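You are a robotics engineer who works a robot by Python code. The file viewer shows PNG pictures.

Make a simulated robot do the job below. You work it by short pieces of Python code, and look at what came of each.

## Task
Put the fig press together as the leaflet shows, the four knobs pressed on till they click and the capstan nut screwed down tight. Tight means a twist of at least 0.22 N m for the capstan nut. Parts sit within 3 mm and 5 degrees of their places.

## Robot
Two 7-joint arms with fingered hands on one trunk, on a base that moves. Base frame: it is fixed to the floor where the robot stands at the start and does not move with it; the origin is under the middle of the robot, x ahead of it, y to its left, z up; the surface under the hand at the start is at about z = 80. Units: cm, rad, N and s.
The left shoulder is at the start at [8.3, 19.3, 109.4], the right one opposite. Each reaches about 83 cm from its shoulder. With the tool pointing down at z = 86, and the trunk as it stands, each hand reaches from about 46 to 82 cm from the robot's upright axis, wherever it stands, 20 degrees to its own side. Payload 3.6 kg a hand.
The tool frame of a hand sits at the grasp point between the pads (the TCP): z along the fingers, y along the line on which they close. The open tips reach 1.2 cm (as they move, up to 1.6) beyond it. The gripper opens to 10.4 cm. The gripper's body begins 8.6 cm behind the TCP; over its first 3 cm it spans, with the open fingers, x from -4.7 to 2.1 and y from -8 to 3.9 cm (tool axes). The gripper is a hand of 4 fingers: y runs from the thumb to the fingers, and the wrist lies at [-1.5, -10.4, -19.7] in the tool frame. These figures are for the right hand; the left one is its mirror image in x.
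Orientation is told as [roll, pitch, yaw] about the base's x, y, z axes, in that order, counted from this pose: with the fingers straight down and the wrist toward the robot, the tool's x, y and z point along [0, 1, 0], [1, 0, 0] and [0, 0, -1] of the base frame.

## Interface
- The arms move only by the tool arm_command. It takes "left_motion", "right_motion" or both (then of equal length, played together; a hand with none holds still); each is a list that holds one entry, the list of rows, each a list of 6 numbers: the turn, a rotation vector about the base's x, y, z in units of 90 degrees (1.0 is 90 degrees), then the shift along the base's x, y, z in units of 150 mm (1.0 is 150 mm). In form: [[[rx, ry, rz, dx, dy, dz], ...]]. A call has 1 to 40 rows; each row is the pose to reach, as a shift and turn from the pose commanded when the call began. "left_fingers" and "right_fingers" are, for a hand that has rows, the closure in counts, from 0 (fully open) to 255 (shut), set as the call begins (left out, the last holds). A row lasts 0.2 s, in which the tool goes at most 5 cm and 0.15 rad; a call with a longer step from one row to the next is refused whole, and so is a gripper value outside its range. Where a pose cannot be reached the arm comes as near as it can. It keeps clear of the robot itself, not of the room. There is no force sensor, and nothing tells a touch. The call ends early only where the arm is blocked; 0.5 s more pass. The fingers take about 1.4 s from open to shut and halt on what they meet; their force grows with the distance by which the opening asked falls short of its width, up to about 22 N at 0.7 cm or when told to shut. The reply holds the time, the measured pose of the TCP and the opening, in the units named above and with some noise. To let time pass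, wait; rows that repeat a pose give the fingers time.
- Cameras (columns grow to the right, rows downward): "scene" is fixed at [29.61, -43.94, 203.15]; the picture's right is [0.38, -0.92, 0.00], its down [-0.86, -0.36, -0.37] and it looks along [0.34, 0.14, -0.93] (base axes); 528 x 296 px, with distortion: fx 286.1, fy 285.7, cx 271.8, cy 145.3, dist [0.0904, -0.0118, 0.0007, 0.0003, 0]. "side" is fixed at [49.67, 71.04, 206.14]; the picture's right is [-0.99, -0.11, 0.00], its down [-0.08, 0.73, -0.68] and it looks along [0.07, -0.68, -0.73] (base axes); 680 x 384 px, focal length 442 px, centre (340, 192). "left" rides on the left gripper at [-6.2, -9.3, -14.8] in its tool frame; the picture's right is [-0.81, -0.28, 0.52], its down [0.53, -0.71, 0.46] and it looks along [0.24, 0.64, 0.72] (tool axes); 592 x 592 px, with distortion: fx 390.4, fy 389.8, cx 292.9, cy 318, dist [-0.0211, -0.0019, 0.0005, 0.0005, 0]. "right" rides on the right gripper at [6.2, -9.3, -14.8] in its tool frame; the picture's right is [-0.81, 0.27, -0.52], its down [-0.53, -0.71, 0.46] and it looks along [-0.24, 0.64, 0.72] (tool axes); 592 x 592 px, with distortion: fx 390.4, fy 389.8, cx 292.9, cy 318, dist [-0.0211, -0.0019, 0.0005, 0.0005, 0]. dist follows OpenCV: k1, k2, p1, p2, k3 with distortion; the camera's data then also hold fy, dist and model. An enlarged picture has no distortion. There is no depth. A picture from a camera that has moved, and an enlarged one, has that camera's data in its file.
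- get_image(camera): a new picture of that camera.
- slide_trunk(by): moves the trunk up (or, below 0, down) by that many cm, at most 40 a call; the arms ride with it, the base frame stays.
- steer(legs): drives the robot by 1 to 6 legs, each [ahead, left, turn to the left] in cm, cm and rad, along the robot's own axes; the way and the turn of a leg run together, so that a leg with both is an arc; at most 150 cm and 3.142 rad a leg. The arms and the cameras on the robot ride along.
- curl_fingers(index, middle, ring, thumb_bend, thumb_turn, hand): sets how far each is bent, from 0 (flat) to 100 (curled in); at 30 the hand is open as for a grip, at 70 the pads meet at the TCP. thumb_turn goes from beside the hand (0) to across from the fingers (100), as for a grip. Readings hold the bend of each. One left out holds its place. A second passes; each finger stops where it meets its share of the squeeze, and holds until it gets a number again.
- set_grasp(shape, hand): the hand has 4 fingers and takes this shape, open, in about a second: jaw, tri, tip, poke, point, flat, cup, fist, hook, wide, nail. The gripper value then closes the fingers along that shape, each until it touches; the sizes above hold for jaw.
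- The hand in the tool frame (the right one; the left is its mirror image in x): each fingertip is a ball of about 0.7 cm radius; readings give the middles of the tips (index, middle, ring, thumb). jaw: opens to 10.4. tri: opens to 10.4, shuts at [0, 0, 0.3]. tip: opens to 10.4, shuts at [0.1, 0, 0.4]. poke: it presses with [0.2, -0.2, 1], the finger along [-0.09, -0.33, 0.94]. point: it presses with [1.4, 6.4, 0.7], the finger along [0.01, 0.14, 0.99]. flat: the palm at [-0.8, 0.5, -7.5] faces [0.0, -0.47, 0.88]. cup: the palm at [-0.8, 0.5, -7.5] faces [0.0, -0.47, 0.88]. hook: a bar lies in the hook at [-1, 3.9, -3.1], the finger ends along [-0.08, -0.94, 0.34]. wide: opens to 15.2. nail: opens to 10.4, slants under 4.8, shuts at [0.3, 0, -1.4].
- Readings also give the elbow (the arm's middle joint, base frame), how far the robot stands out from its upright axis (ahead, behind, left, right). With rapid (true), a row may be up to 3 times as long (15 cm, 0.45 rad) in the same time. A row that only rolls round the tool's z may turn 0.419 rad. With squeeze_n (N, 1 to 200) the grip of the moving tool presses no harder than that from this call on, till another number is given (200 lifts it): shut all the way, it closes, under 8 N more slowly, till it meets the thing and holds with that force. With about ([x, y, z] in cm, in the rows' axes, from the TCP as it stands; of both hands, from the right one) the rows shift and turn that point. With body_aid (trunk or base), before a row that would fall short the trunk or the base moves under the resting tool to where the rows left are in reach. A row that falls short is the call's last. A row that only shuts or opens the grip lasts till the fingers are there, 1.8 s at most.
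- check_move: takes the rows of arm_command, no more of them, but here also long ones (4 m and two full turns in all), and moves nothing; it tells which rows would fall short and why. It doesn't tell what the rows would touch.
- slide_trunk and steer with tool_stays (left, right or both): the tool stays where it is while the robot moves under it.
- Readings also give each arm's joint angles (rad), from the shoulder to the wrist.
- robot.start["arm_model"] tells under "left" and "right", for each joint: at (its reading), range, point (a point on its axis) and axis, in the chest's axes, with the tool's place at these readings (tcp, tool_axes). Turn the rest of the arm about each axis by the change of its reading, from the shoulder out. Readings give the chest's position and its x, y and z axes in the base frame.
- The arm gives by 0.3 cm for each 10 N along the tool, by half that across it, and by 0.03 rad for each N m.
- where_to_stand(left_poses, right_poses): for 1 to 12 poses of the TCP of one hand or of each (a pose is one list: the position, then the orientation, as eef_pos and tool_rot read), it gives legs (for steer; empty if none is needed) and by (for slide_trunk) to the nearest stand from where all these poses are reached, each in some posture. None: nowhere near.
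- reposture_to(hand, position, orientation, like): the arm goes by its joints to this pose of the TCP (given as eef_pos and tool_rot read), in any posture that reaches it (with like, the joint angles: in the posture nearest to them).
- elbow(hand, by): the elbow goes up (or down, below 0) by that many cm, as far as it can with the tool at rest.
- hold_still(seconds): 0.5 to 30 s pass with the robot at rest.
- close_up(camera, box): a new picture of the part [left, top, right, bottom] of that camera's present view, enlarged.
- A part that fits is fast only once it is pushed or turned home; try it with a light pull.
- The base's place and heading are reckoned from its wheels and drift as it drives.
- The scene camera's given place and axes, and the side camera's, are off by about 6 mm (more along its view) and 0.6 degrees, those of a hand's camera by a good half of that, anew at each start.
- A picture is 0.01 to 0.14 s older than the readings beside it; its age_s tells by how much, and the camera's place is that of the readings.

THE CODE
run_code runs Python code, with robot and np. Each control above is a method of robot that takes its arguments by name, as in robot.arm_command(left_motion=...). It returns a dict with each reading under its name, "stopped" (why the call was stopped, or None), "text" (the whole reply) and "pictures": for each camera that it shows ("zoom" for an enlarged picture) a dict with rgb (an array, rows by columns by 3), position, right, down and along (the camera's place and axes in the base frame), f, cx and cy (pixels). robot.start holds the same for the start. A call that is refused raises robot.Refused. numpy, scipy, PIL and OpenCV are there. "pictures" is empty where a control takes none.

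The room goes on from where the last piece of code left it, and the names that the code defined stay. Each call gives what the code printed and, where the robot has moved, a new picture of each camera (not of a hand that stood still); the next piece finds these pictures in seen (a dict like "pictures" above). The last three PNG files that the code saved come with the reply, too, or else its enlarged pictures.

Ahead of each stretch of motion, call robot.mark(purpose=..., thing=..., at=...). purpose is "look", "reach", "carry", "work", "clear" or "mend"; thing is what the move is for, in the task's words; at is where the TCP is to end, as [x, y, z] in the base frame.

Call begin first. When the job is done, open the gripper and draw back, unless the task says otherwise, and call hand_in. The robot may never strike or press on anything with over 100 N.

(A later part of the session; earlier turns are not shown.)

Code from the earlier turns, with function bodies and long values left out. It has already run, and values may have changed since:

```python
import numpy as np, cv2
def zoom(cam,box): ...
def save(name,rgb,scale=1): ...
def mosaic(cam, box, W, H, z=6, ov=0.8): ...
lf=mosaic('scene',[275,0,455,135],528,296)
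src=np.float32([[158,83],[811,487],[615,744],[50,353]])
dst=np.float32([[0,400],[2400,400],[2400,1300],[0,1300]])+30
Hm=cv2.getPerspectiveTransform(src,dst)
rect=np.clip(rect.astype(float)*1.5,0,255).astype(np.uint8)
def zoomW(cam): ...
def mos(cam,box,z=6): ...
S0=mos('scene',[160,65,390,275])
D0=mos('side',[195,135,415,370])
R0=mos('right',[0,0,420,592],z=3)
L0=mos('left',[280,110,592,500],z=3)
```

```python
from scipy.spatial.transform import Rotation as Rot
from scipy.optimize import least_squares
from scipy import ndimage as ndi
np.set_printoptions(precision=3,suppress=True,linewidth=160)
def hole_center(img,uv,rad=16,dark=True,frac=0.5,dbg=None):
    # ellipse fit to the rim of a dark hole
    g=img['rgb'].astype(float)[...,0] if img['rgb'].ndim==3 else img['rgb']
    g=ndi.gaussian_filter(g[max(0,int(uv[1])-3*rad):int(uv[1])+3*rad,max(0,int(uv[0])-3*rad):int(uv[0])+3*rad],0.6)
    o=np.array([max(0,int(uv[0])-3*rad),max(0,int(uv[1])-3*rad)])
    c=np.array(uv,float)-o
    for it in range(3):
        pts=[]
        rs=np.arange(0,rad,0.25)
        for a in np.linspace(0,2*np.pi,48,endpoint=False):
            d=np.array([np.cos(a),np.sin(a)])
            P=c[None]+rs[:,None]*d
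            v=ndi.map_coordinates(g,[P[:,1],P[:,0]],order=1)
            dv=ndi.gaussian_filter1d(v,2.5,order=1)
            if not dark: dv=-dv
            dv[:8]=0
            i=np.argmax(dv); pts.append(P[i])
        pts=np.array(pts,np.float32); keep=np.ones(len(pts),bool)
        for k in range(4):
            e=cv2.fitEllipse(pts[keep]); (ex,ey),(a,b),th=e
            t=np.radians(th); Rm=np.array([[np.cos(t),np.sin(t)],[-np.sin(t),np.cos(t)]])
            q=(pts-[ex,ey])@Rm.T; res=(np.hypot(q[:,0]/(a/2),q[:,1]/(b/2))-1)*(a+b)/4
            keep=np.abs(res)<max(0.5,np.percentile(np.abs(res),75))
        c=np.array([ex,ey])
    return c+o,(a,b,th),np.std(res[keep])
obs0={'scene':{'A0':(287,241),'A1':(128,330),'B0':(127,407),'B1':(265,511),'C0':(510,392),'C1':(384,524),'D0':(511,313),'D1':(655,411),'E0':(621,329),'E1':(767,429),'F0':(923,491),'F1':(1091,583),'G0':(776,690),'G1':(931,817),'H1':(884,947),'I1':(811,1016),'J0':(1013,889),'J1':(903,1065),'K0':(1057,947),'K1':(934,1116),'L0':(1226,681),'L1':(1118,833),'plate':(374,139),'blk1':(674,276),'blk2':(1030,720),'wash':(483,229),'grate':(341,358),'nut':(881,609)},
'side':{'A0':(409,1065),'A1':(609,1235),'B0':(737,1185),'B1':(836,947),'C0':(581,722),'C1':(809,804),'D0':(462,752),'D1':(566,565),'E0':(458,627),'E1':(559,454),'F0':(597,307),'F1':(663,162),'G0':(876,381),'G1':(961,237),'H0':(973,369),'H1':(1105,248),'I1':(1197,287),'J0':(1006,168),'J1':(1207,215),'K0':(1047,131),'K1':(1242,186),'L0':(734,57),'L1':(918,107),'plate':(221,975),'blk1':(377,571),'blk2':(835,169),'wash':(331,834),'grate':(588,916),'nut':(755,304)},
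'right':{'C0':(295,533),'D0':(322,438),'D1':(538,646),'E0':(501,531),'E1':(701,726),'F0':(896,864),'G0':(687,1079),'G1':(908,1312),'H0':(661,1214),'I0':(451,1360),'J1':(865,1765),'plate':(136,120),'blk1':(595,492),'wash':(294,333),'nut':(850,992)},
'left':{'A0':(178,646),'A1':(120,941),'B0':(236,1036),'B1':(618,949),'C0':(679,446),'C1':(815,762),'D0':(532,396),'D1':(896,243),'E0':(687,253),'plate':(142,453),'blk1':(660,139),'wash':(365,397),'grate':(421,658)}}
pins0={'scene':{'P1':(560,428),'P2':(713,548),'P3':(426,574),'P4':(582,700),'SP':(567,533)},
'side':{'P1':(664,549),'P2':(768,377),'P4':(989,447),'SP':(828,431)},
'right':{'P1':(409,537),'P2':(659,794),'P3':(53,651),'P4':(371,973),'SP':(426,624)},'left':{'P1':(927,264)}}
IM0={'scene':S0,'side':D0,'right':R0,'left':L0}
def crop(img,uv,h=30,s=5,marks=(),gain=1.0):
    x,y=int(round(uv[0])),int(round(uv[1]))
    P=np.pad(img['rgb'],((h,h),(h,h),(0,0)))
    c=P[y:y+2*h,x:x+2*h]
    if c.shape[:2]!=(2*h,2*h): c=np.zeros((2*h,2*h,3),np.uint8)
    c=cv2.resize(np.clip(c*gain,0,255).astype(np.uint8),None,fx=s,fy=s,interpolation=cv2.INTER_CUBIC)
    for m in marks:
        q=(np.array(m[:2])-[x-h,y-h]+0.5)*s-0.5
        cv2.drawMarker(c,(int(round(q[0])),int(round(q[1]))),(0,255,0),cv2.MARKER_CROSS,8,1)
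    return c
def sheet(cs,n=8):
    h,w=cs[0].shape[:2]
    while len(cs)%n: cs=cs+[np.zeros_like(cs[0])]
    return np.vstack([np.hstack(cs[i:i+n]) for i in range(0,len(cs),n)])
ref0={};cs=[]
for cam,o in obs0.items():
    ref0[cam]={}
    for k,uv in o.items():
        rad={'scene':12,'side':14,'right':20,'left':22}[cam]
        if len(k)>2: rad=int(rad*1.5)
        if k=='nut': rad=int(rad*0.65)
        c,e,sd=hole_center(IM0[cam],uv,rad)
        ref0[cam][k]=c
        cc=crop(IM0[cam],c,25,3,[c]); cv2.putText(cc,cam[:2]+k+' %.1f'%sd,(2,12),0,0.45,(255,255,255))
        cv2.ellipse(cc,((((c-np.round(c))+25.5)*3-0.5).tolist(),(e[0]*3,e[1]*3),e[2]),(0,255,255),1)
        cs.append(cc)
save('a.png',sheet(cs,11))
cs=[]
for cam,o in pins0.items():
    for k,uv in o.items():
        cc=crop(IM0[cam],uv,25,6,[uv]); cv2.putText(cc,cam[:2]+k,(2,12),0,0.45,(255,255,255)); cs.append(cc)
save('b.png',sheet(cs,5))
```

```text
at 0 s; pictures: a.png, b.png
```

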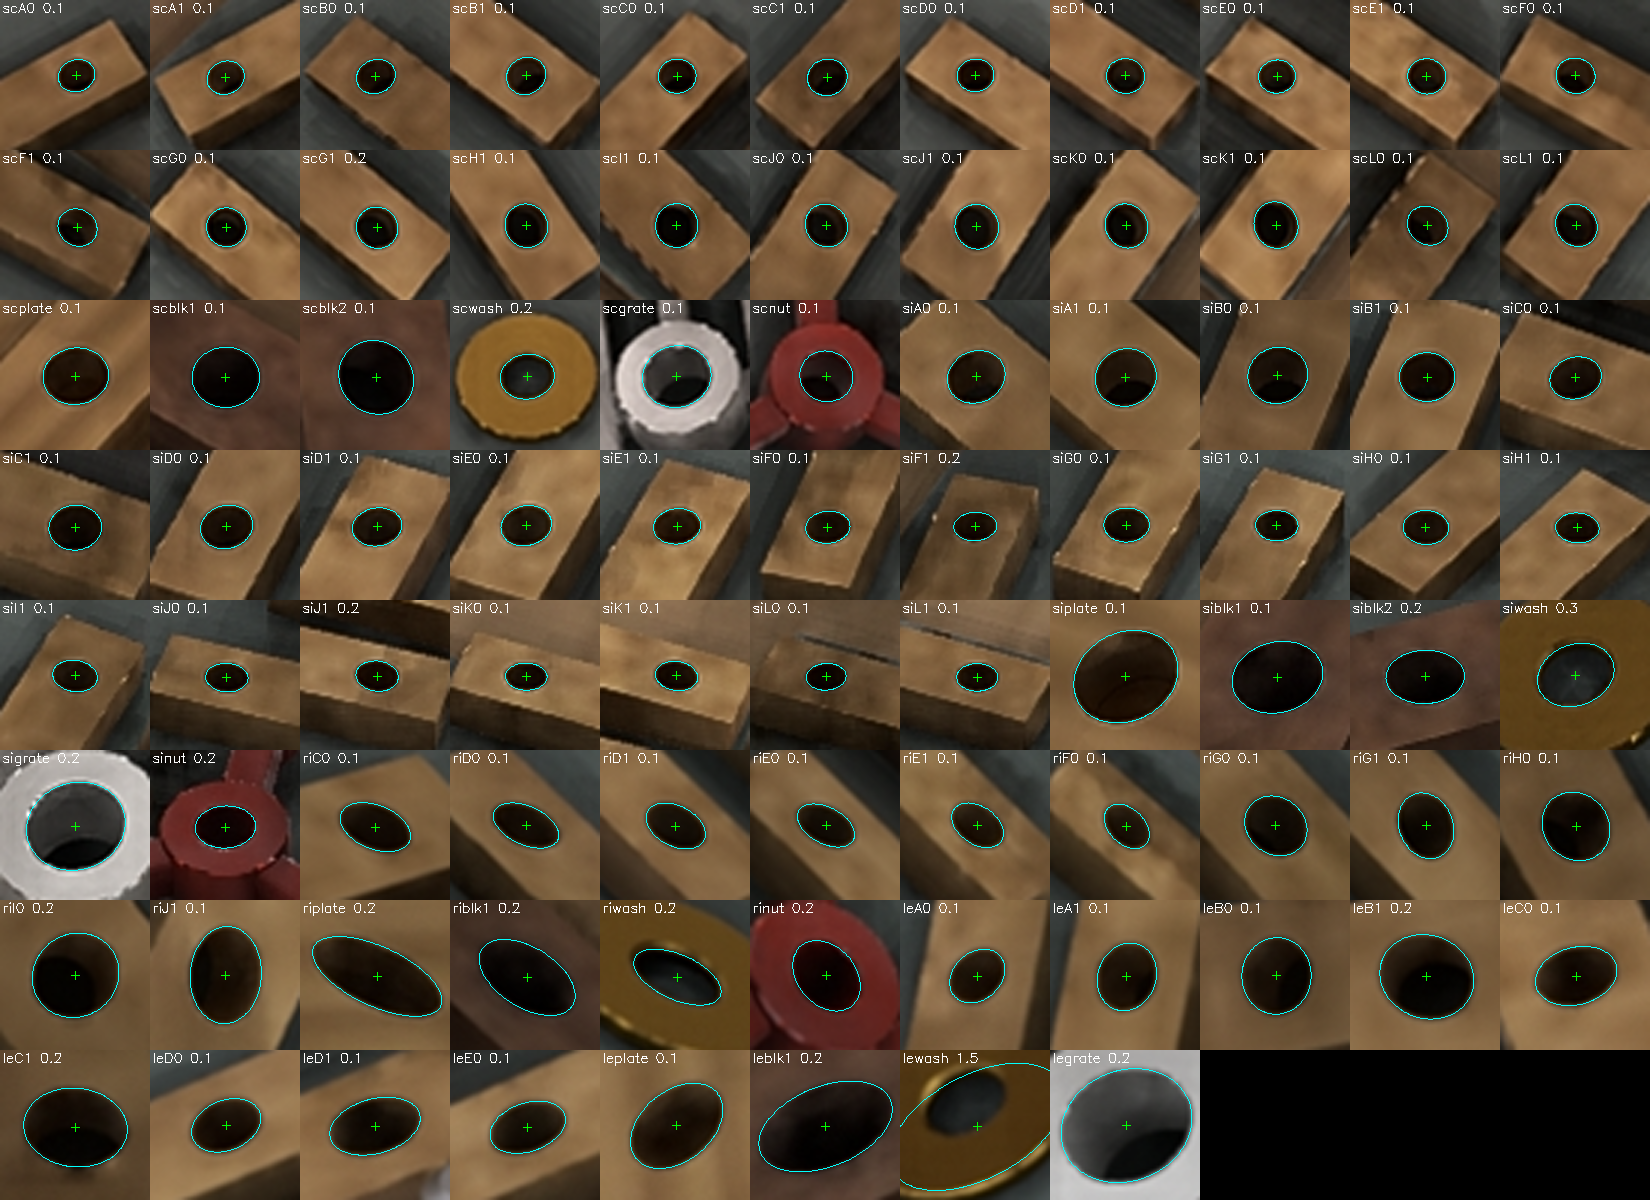

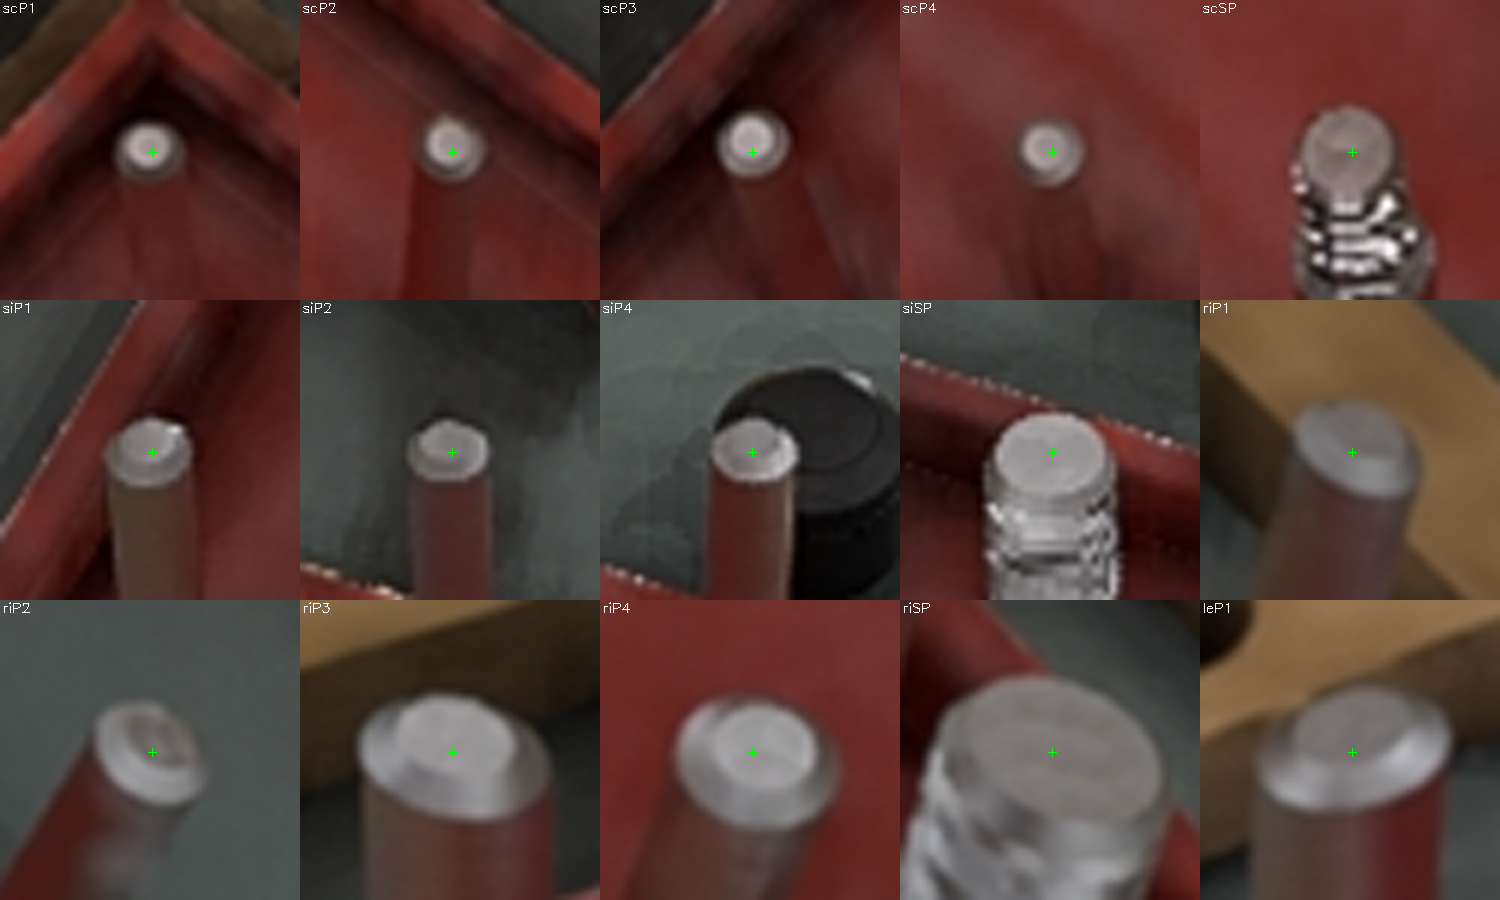

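```python
c,e,sd=hole_center(L0,(365,397),19); ref0['left']['wash']=c; print(c,e,sd)
for cam,d in {'scene':{'P1':(559.4,426.8),'P2':(712.4,546.8),'P3':(425.6,571.9),'P4':(581.1,699.1),'SP':(566.4,532.2)},
'side':{'P1':(663.4,546.9),'P2':(767.2,374.9),'P4':(989,445.1),'SP':(827.8,431)},
'right':{'P1':(410.2,533.9),'P2':(660.2,791.8),'P3':(53.8,648.1),'P4':(373.1,971.9),'SP':(425.6,623.2)},'left':{'P1':(927,259.2)}}.items():
    for k,v in d.items(): ref0[cam][k]=np.array(v,float)
for i in range(5):
    r=robot.get_image(camera='right'); p=r['pictures']['right']; print(p['position'],p['along'],p['right'], [k for k in r.keys()] if i==0 else '')
print(R0['position'],R0['along'])
print(r['text'])
```

```text
[364.34  397.038] (19.160566329956055, 28.654794692993164, 59.64472961425781) 0.22165356078414367
[ 33.19 -33.62 126.2 ] [ 0.645 -0.245 -0.723] [ 0.273 -0.81   0.518] ['stopped', 'text', 'taken', 'pictures']
[ 33.19 -33.62 126.2 ] [ 0.645 -0.245 -0.723] [ 0.273 -0.81   0.518] 
[ 33.19 -33.62 126.2 ] [ 0.645 -0.245 -0.723] [ 0.273 -0.81   0.518] 
[ 33.19 -33.62 126.2 ] [ 0.645 -0.245 -0.723] [ 0.273 -0.81   0.518] 
[ 33.19 -33.62 126.2 ] [ 0.645 -0.245 -0.723] [ 0.273 -0.81   0.518] 
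[ 33.19 -33.62 126.2 ] [ 0.645 -0.245 -0.723]
taken
at 0 s; pictures: none, as the robot has not moved
```

```python
R0T=np.array([[0,1,0],[1,0,0],[0,0,-1.]]).T
def toolR(rpy): return Rot.from_euler('xyz',rpy).as_matrix()@R0T
def rpy_of(R): return Rot.from_matrix(R@R0T.T).as_euler('xyz')
def camR(p):
    M=np.array([p['right'],p['down'],p['along']],float).T
    U,_,Vt=np.linalg.svd(M); return U@Vt
CAL={c:np.zeros(6) for c in ['scene','side','left','right']}
def campose(p,cal):
    R=camR(p); return np.array(p['position'])+R@cal[:3], R@Rot.from_rotvec(cal[3:]).as_matrix()
def projc(p,X,cal):
    C,R=campose(p,cal); q=(np.asarray(X,float)-C)@R
    return np.stack([p['f']*q[...,0]/q[...,2]+p['cx'],p['f']*q[...,1]/q[...,2]+p['cy']],-1)
def proj(p,X): return projc(p,X,CAL[p['cam']]+p.get('dv',0))
def ray(p,uv):
    C,R=campose(p,CAL[p['cam']]+p.get('dv',0)); d=R@np.array([(uv[0]-p['cx'])/p['f'],(uv[1]-p['cy'])/p['f'],1]); return C,d/np.linalg.norm(d)
def onz(p,uv,z):
    C,d=ray(p,uv); return C+d*(z-C[2])/d[2]
def tri(lst):
    A=np.zeros((3,3));b=np.zeros(3)
    for p,uv in lst:
        C,d=ray(p,uv); M=np.eye(3)-np.outer(d,d); A+=M;b+=M@C
    X=np.linalg.solve(A,b)
    return X,[np.round(proj(p,X)-uv,1) for p,uv in lst]
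for c in IM0: IM0[c]['cam']=c
def meta(p): return {k:v for k,v in p.items() if k!='rgb'}
VIEWS=[(meta(IM0[c]),dict(ref0[c])) for c in IM0]
SL='ABCDEFGHIJKL'
PT={}
def BA(views,verbose=True):
    global PT,GEO
    names=sorted({k for p,o in views for k in o})
    for n in names:
        if n not in PT:
            l=[(p,o[n]) for p,o in views if n in o]
            PT[n]=tri(l)[0] if len(l)>1 else onz(l[0][0],l[0][1],81)
    cams=list(CAL); hv=[i for i,(p,o) in enumerate(views) if p['cam'] in('left','right')]
    x0=np.concatenate([np.concatenate([CAL[c] for c in cams]),np.concatenate([PT[n] for n in names]),np.zeros(6*len(hv)),[81,15,87]])
    idx={n:i for i,n in enumerate(names)}
    def un(x):
        return {c:x[6*i:6*i+6] for i,c in enumerate(cams)},x[24:24+3*len(names)].reshape(-1,3),x[24+3*len(names):-3].reshape(-1,6),x[-3:]
    def f(x,parts=False):
        cal,P,dv,g=un(x); r=[];pr=[]
        for i,(p,o) in enumerate(views):
            cc=cal[p['cam']]+(dv[hv.index(i)] if i in hv else 0)
            ks=list(o); e=projc(p,P[[idx[k] for k in ks]],cc)-np.array([o[k] for k in ks])
            pr.append(dict(zip(ks,e)))
            sg=0.3 if p['cam'] in('scene','side') else 0.4*p['f']/1171
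            r.append((e/sg).ravel())
        if parts: return pr
        for c in cams:
            s=(0.4,0.007) if c in('scene','side') else (0.2,0.004)
            r.append(cal[c][:3]/s[0]); r.append(cal[c][3:]/s[1])
        r.append((dv[:,:3]/0.04).ravel()); r.append((dv[:,3:]/0.0012).ravel())
        for s in SL:
            if s+'0' in idx and s+'1' in idx:
                a,b=P[idx[s+'0']],P[idx[s+'1']]
                r.append([(a[2]-g[0])/0.01,(b[2]-g[0])/0.01,(np.linalg.norm(a-b)-g[1])/0.01])
        r.append([(P[idx[k]][2]-g[2])/0.01 for k in('P1','P2','P3','P4')])
        return np.concatenate(r)
    s=least_squares(f,x0,loss='soft_l1',f_scale=2.0,x_scale='jac')
    cal,P,dv,g=un(s.x)
    for c in cams: CAL[c]=cal[c].copy()
    for n in names: PT[n]=P[idx[n]].copy()
    GEO=g
    if verbose:
        for c in cams: print(c,CAL[c][:3],np.degrees(CAL[c][3:]))
        print('g',g,'cost',s.cost)
        for i,(e,(p,o)) in enumerate(zip(f(s.x,True),views)):
            E=np.array(list(e.values())); print(i,p['cam'],'rms',np.sqrt((E**2).mean()).round(2),{k:v.round(1) for k,v in e.items() if np.abs(v).max()>1.2}, (dv[hv.index(i)][:3],dv[hv.index(i)][3:]*1000) if i in hv else '')
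    return s
s=BA(VIEWS)
for n in PT: print(n,PT[n])
for a,b in [('P1','P2'),('P3','P4'),('P1','P3'),('P2','P4'),('P1','P4'),('P2','P3')]: d=PT[b]-PT[a]; print(a,b,np.linalg.norm(d),np.degrees(np.arctan2(d[1],d[0])))
print(np.mean([PT['P%d'%i] for i in(1,2,3,4)],0))
```

```text
scene [-0.45   0.161  0.132] [-0.416  0.438 -0.163]
side [-0.12   0.102 -0.12 ] [0.129 0.215 0.296]
left [-0.098 -0.021 -0.293] [-0.082  0.206  0.093]
right [0.048 0.052 0.351] [-0.019 -0.248 -0.155]
g [82.214 14.029 90.355] cost 23.800383422275775
0 scene rms 0.16 {} 
1 side rms 0.08 {} 
2 right rms 0.22 {} (array([0.002, 0.002, 0.011]), array([-0.03 , -0.347, -0.232]))
3 left rms 0.09 {} (array([-0.004, -0.001, -0.01 ]), array([-0.127,  0.297,  0.143]))
A0 [79.746  8.828 82.215]
A1 [68.119 16.677 82.213]
B0 [62.284 13.542 82.215]
B1 [58.816 -0.052 82.214]
C0 [ 74.692 -12.874  82.213]
C1 [61.285 -8.743 82.215]
D0 [ 80.924 -10.184  82.214]
D1 [ 77.535 -23.797  82.213]
E0 [ 82.935 -18.722  82.213]
E1 [ 79.439 -32.308  82.214]
F0 [ 79.23  -44.937  82.214]
F1 [ 77.108 -58.805  82.214]
G0 [ 60.671 -40.275  82.215]
G1 [ 56.322 -53.616  82.214]
H0 [ 54.623 -41.925  82.214]
H1 [ 46.77  -53.548  82.214]
I0 [ 46.005 -37.551  82.214]
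I1 [ 40.657 -50.523  82.213]
J0 [ 53.783 -60.49   82.214]
J1 [ 40.119 -57.305  82.214]
K0 [ 51.223 -64.501  82.214]
K1 [ 37.822 -60.344  82.214]
L0 [ 73.752 -70.141  82.215]
L1 [ 60.331 -66.057  82.214]
P1 [ 70.507 -19.354  90.354]
P2 [ 66.378 -32.764  90.357]
P3 [ 57.124 -15.227  90.358]
P4 [ 52.997 -28.639  90.352]
SP [ 61.742 -23.972  95.881]
blk1 [ 88.004 -21.055  83.812]
blk2 [ 65.114 -57.679  83.815]
grate [71.988 -0.014 83.034]
nut [ 68.979 -45.166  83.225]
plate [90.007  5.777 84.122]
wash [87.217 -4.75  81.331]
P1 P2 14.03148840174972 -107.11670360828994
P3 P4 14.032637118323459 -107.10094275127797
P1 P3 14.005613061093696 162.86278918383098
P2 P4 14.001752953277418 162.8674777915381
P1 P4 19.819769174188533 -152.06382013506726
P2 P3 19.828780233652303 117.82018316873895
[ 61.751 -23.996  90.355]
at 0 s; pictures: none, as the robot has not moved
```

```python
def look(cam,X,half=4.0,p0=None):
    # enlarged picture centred on world point X; half = half width in cm
    W,H=zoomW(cam)
    if p0 is None: p0=robot.get_image(camera=cam)['pictures'][cam]
    C,R=campose(p0,CAL[cam]); q=(np.asarray(X,float)-C)@R
    K=np.array([[p0['f'],0,p0['cx']],[0,p0.get('fy',p0['f']),p0['cy']],[0,0,1]])
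    uv=cv2.projectPoints(q[None],np.zeros(3),np.zeros(3),K,np.array(p0.get('dist',np.zeros(5)),float))[0].ravel()
    hh=max(p0['f']*half/q[2],H/12); hw=hh*W/H
    hw=min(hw,W/2);hh=min(hh,H/2)
    u=np.clip(uv[0],hw,W-hw); v=np.clip(uv[1],hh,H-hh)
    z=zoom(cam,[float(u-hw),float(v-hh),float(u+hw),float(v+hh)]); z['cam']=cam
    return z
def view(p,X,half=3.0,size=500,gain=1.0,lines=(),pts=(),grid=True):
    C,R=campose(p,CAL[p['cam']]); q=(np.asarray(X,float)-C)@R
    uv=proj(p,X); h=p['f']*half/q[2]; s=size/(2*h)
    M=np.array([[s,0,size/2-s*uv[0]],[0,s,size/2-s*uv[1]]])
    im=cv2.warpAffine(p['rgb'],M,(size,size),flags=cv2.INTER_CUBIC)
    im=np.clip(255*(im/255.)**(1/gain),0,255).astype(np.uint8)
    T=lambda u:(np.asarray(u)-uv)*s+size/2
    for L in lines:
        cv2.polylines(im,[np.round(T(proj(p,np.array(L)))*16).astype(np.int32)],False,(0,255,0),1,cv2.LINE_AA,4)
    for P in pts:
        u=T(proj(p,P)); cv2.drawMarker(im,(int(round(u[0])),int(round(u[1]))),(0,255,255),cv2.MARKER_CROSS,8,1)
    if grid:
        st=10 if h<60 else 20 if h<130 else 50
        for u in range(int((uv[0]-h)//st+1)*st,int(uv[0]+h),st):
            x=int(round(T([u,0])[0])); cv2.line(im,(x,0),(x,6),(255,255,0)); cv2.putText(im,str(u),(x-12,17),0,0.33,(255,255,0))
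        for v in range(int((uv[1]-h)//st+1)*st,int(uv[1]+h),st):
            y=int(round(T([0,v])[1])); cv2.line(im,(0,y),(6,y),(255,255,0)); cv2.putText(im,str(v),(8,y+4),0,0.33,(255,255,0))
    return im
def circ(c,r,z=None,n=40,R=np.eye(3)):
    a=np.linspace(0,2*np.pi,n+1); c=np.array([c[0],c[1],c[2] if z is None else z])
    return c+np.stack([r*np.cos(a),r*np.sin(a),0*a],1)@R.T
def Rz(a): return Rot.from_euler('z',a).as_matrix()
def box(c,yaw,l,w,z0,z1):
    q=np.array([[1,1],[1,-1],[-1,-1],[-1,1],[1,1]])*[l/2,w/2]
    P=lambda z:(np.c_[q,np.zeros(5)]@Rz(yaw).T)+[c[0],c[1],z]
    return [P(z0),P(z1)]+[np.array([P(z0)[i],P(z1)[i]]) for i in range(4)]
def slat(s):
    a,b=PT[s+'0'],PT[s+'1']; return (a+b)/2,np.arctan2(*(b-a)[[1,0]])
K0={}
for n,(uv) in {'k1':(547,199),'k2':(598,233),'k3':(862,482),'k4':(672,760)}.items(): K0[n]=onz(S0,uv,82.7); print(n,K0[n])
cs=[]
for p in (L0,D0):
    c,y=slat('B'); cs.append(view(p,PT['B1'],2.5,lines=box(c,y,17,2.2,81.0,82.21)+[circ(PT['B1'],0.45)],gain=1.4))
    cs.append(view(p,K0['k1'],2,gain=2))
    cs.append(view(p,PT['wash'],2.5,gain=1.4))
for p in (R0,):
    cs.append(view(p,K0['k4'],2,gain=2)); cs.append(view(p,PT['nut'],6,gain=1.5))
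cs.append(view(D0,PT['nut'],6,gain=1.5))
save('a.png',sheet(cs,3))
```

```text
k1 [91.053 -8.843 82.7  ]
k2 [ 89.792 -13.826  82.7  ]
k3 [ 77.953 -40.483  82.7  ]
k4 [ 53.021 -35.309  82.7  ]
at 0 s; pictures: a.png
```

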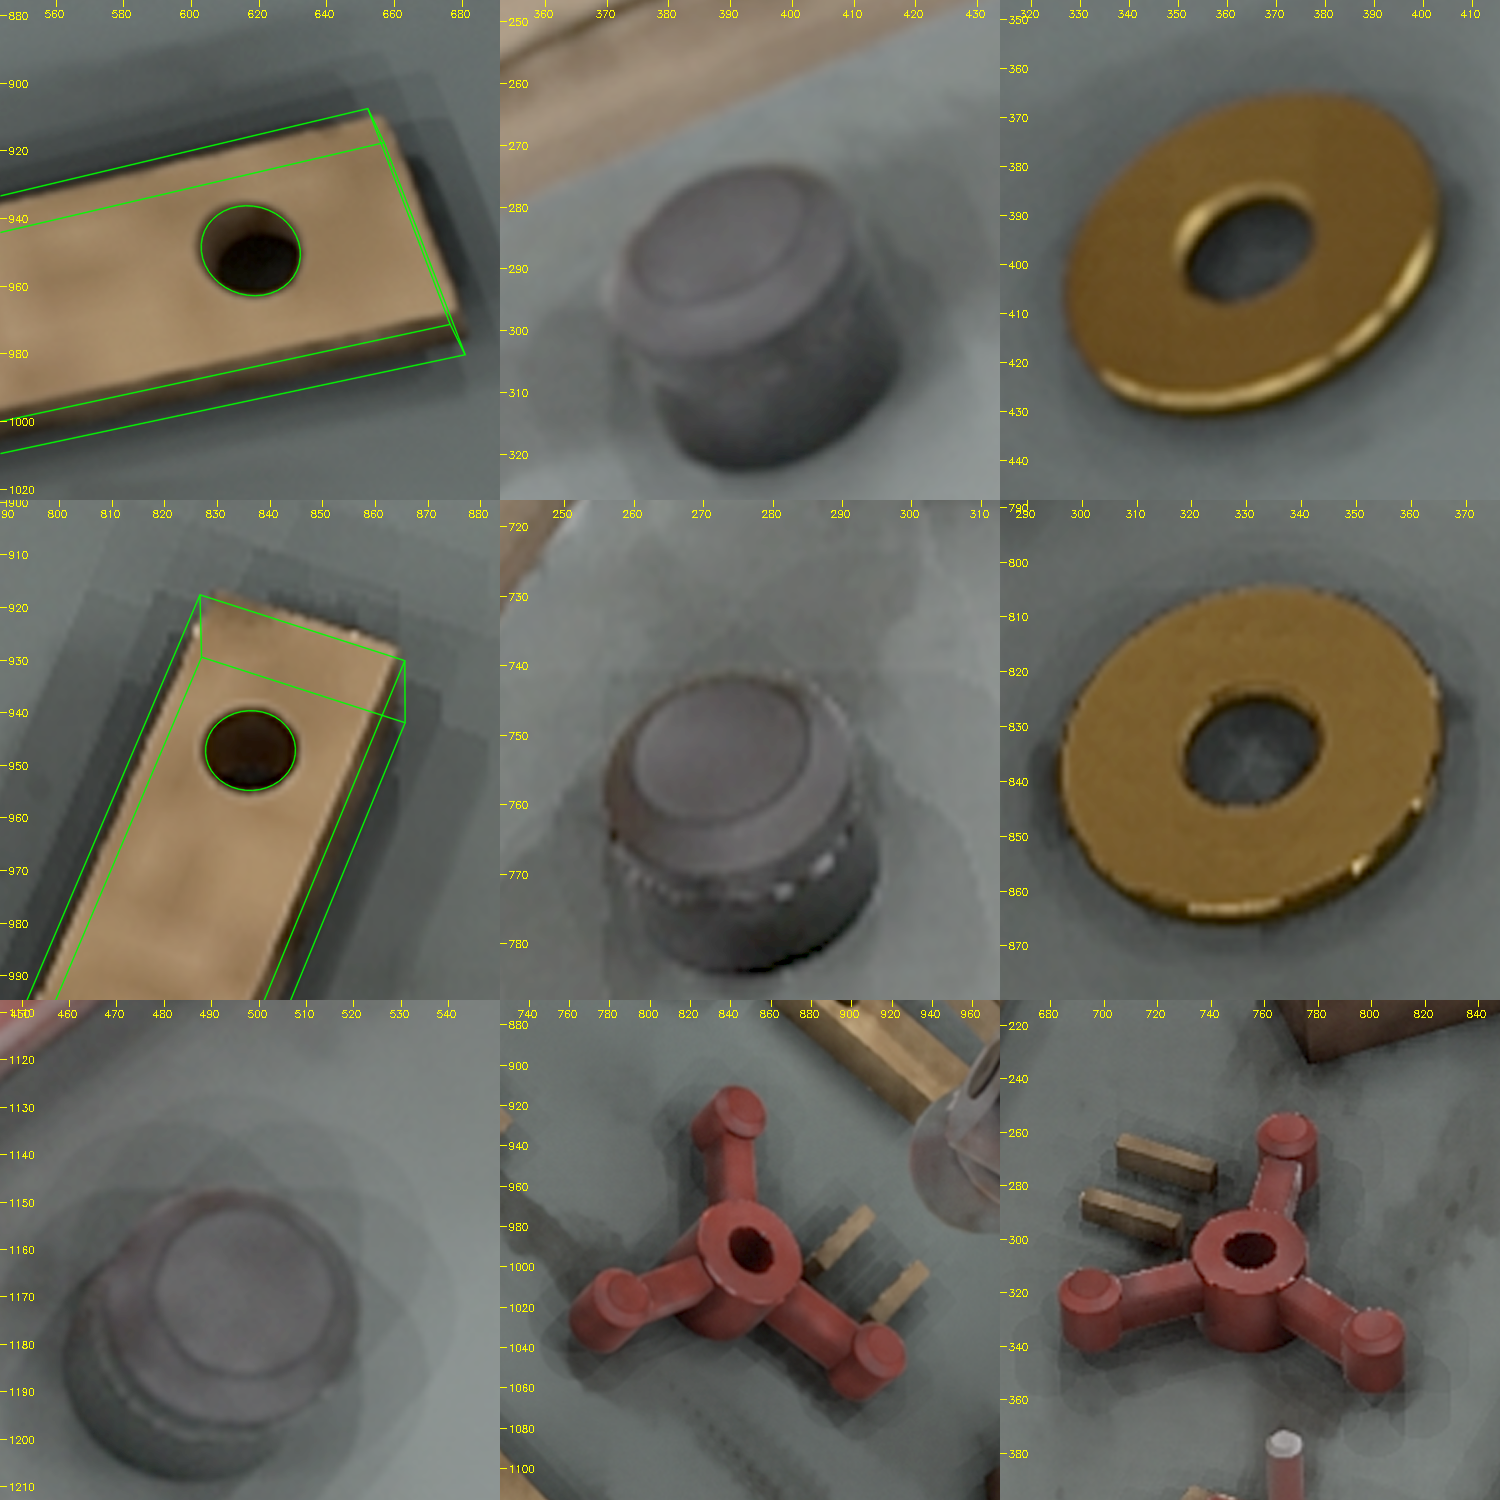

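```python
def rim_dia(p,X,rad,z=None):
    c,(a,b,th),sd=hole_center(p,proj(p,X),rad)
    pts=cv2.ellipse2Poly((int(c[0]*20),int(c[1]*20)),(int(a*10),int(b*10)),int(th),0,360,10)/20.
    W=np.array([onz(p,u,X[2]) for u in pts]); return 2*np.linalg.norm(W-W.mean(0),axis=1).mean()
for n,p,rad in [('B1',L0,22),('C1',L0,24),('I0',R0,22),('A1',D0,14),('plate',D0,26),('plate',L0,30),('blk1',L0,32),('blk2',S0,18),('blk2',D0,20),('grate',L0,32),('grate',D0,22),('nut',R0,19),('nut',D0,14),('wash',D0,18)]:
    print(n,p['cam'],round(rim_dia(p,PT[n],rad),3))
cs=[]
z=look('right',PT['P3']-[0,0,4],5); 
cs.append(view(z,PT['P3']-[0,0,4],5,gain=1.5,lines=[circ(PT['P3'],0.4,90.2),circ(PT['P3'],0.4,82.0)]))
z=look('right',PT['P4']-[0,0,4],4); 
cs.append(view(z,PT['P4']-[0,0,4],4,gain=1.5,lines=[circ(PT['P4'],0.4,90.2),circ(PT['P4'],0.4,82.0)]))
z=look('right',PT['SP']-[0,0,7],7); 
cs.append(view(z,PT['SP']-[0,0,7],7,gain=1.5,lines=[circ(PT['SP'],0.5),circ(PT['SP'],0.7,92),circ(PT['SP'],0.7,82.0)]))
z=look('right',PT['SP']-[0,0,2],3); 
cs.append(view(z,PT['SP']-[0,0,2],3,gain=1.5,lines=[circ(PT['SP'],0.5),circ(PT['SP'],0.7,92)]))
cs.append(view(D0,PT['SP']-[0,0,2],3,gain=1.5,lines=[circ(PT['SP'],0.5),circ(PT['SP'],0.7,92)]))
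cs.append(view(D0,PT['P2']-[0,0,4],4,gain=1.5,lines=[circ(PT['P2'],0.4,90.2),circ(PT['P2'],0.4,82.0)]))
save('a.png',sheet(cs,3))
```

```text
B1 left 0.954
C1 left 0.952
I0 right 0.956
A1 side 0.976
plate side 1.764
plate left 1.735
blk1 left 1.747
blk2 scene 1.759
blk2 side 1.739
grate left 1.729
grate side 1.741
nut right 1.244
nut side 1.266
wash side 1.36
at 0 s; pictures: a.png
```

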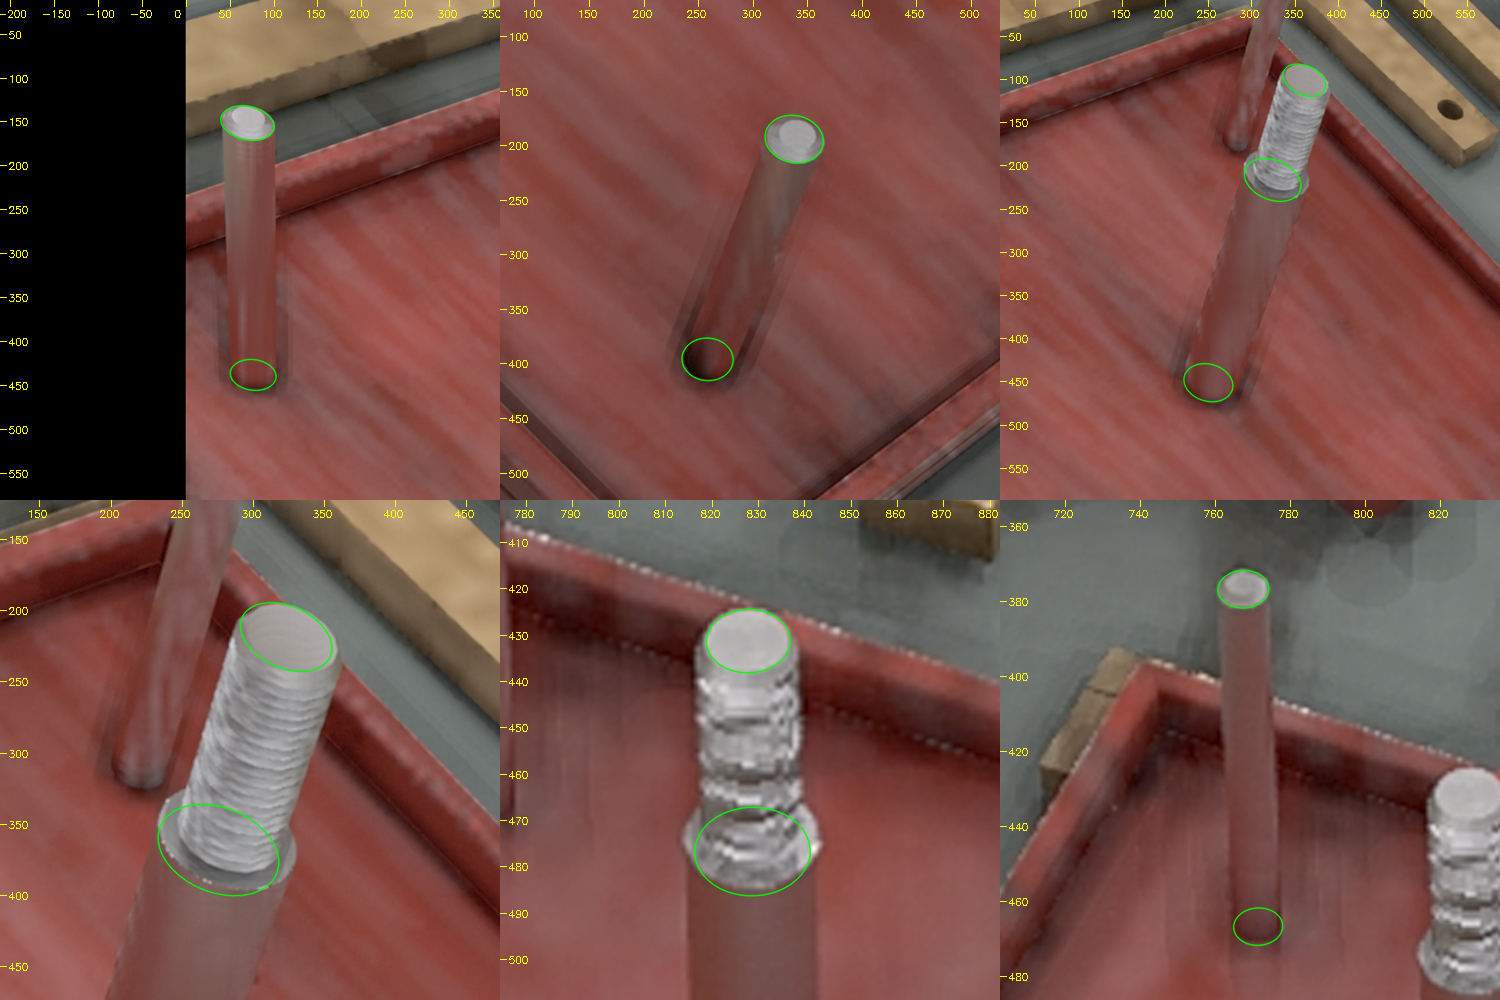

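```python
S1=mos('scene',[0,0,528,296],z=3); S1['cam']='scene'
D1=mos('side',[0,0,680,384],z=2.5); D1['cam']='side'
save('a.png',S1['rgb']);save('b.png',D1['rgb'])
z=zoom('side',[170,30,283,94]); 
c=lf['rgb'][30:330,270:640]
save('c.png',np.clip(c*1.7,0,255),4)
```

```text
at 0 s; pictures: a.png, b.png, c.png
```

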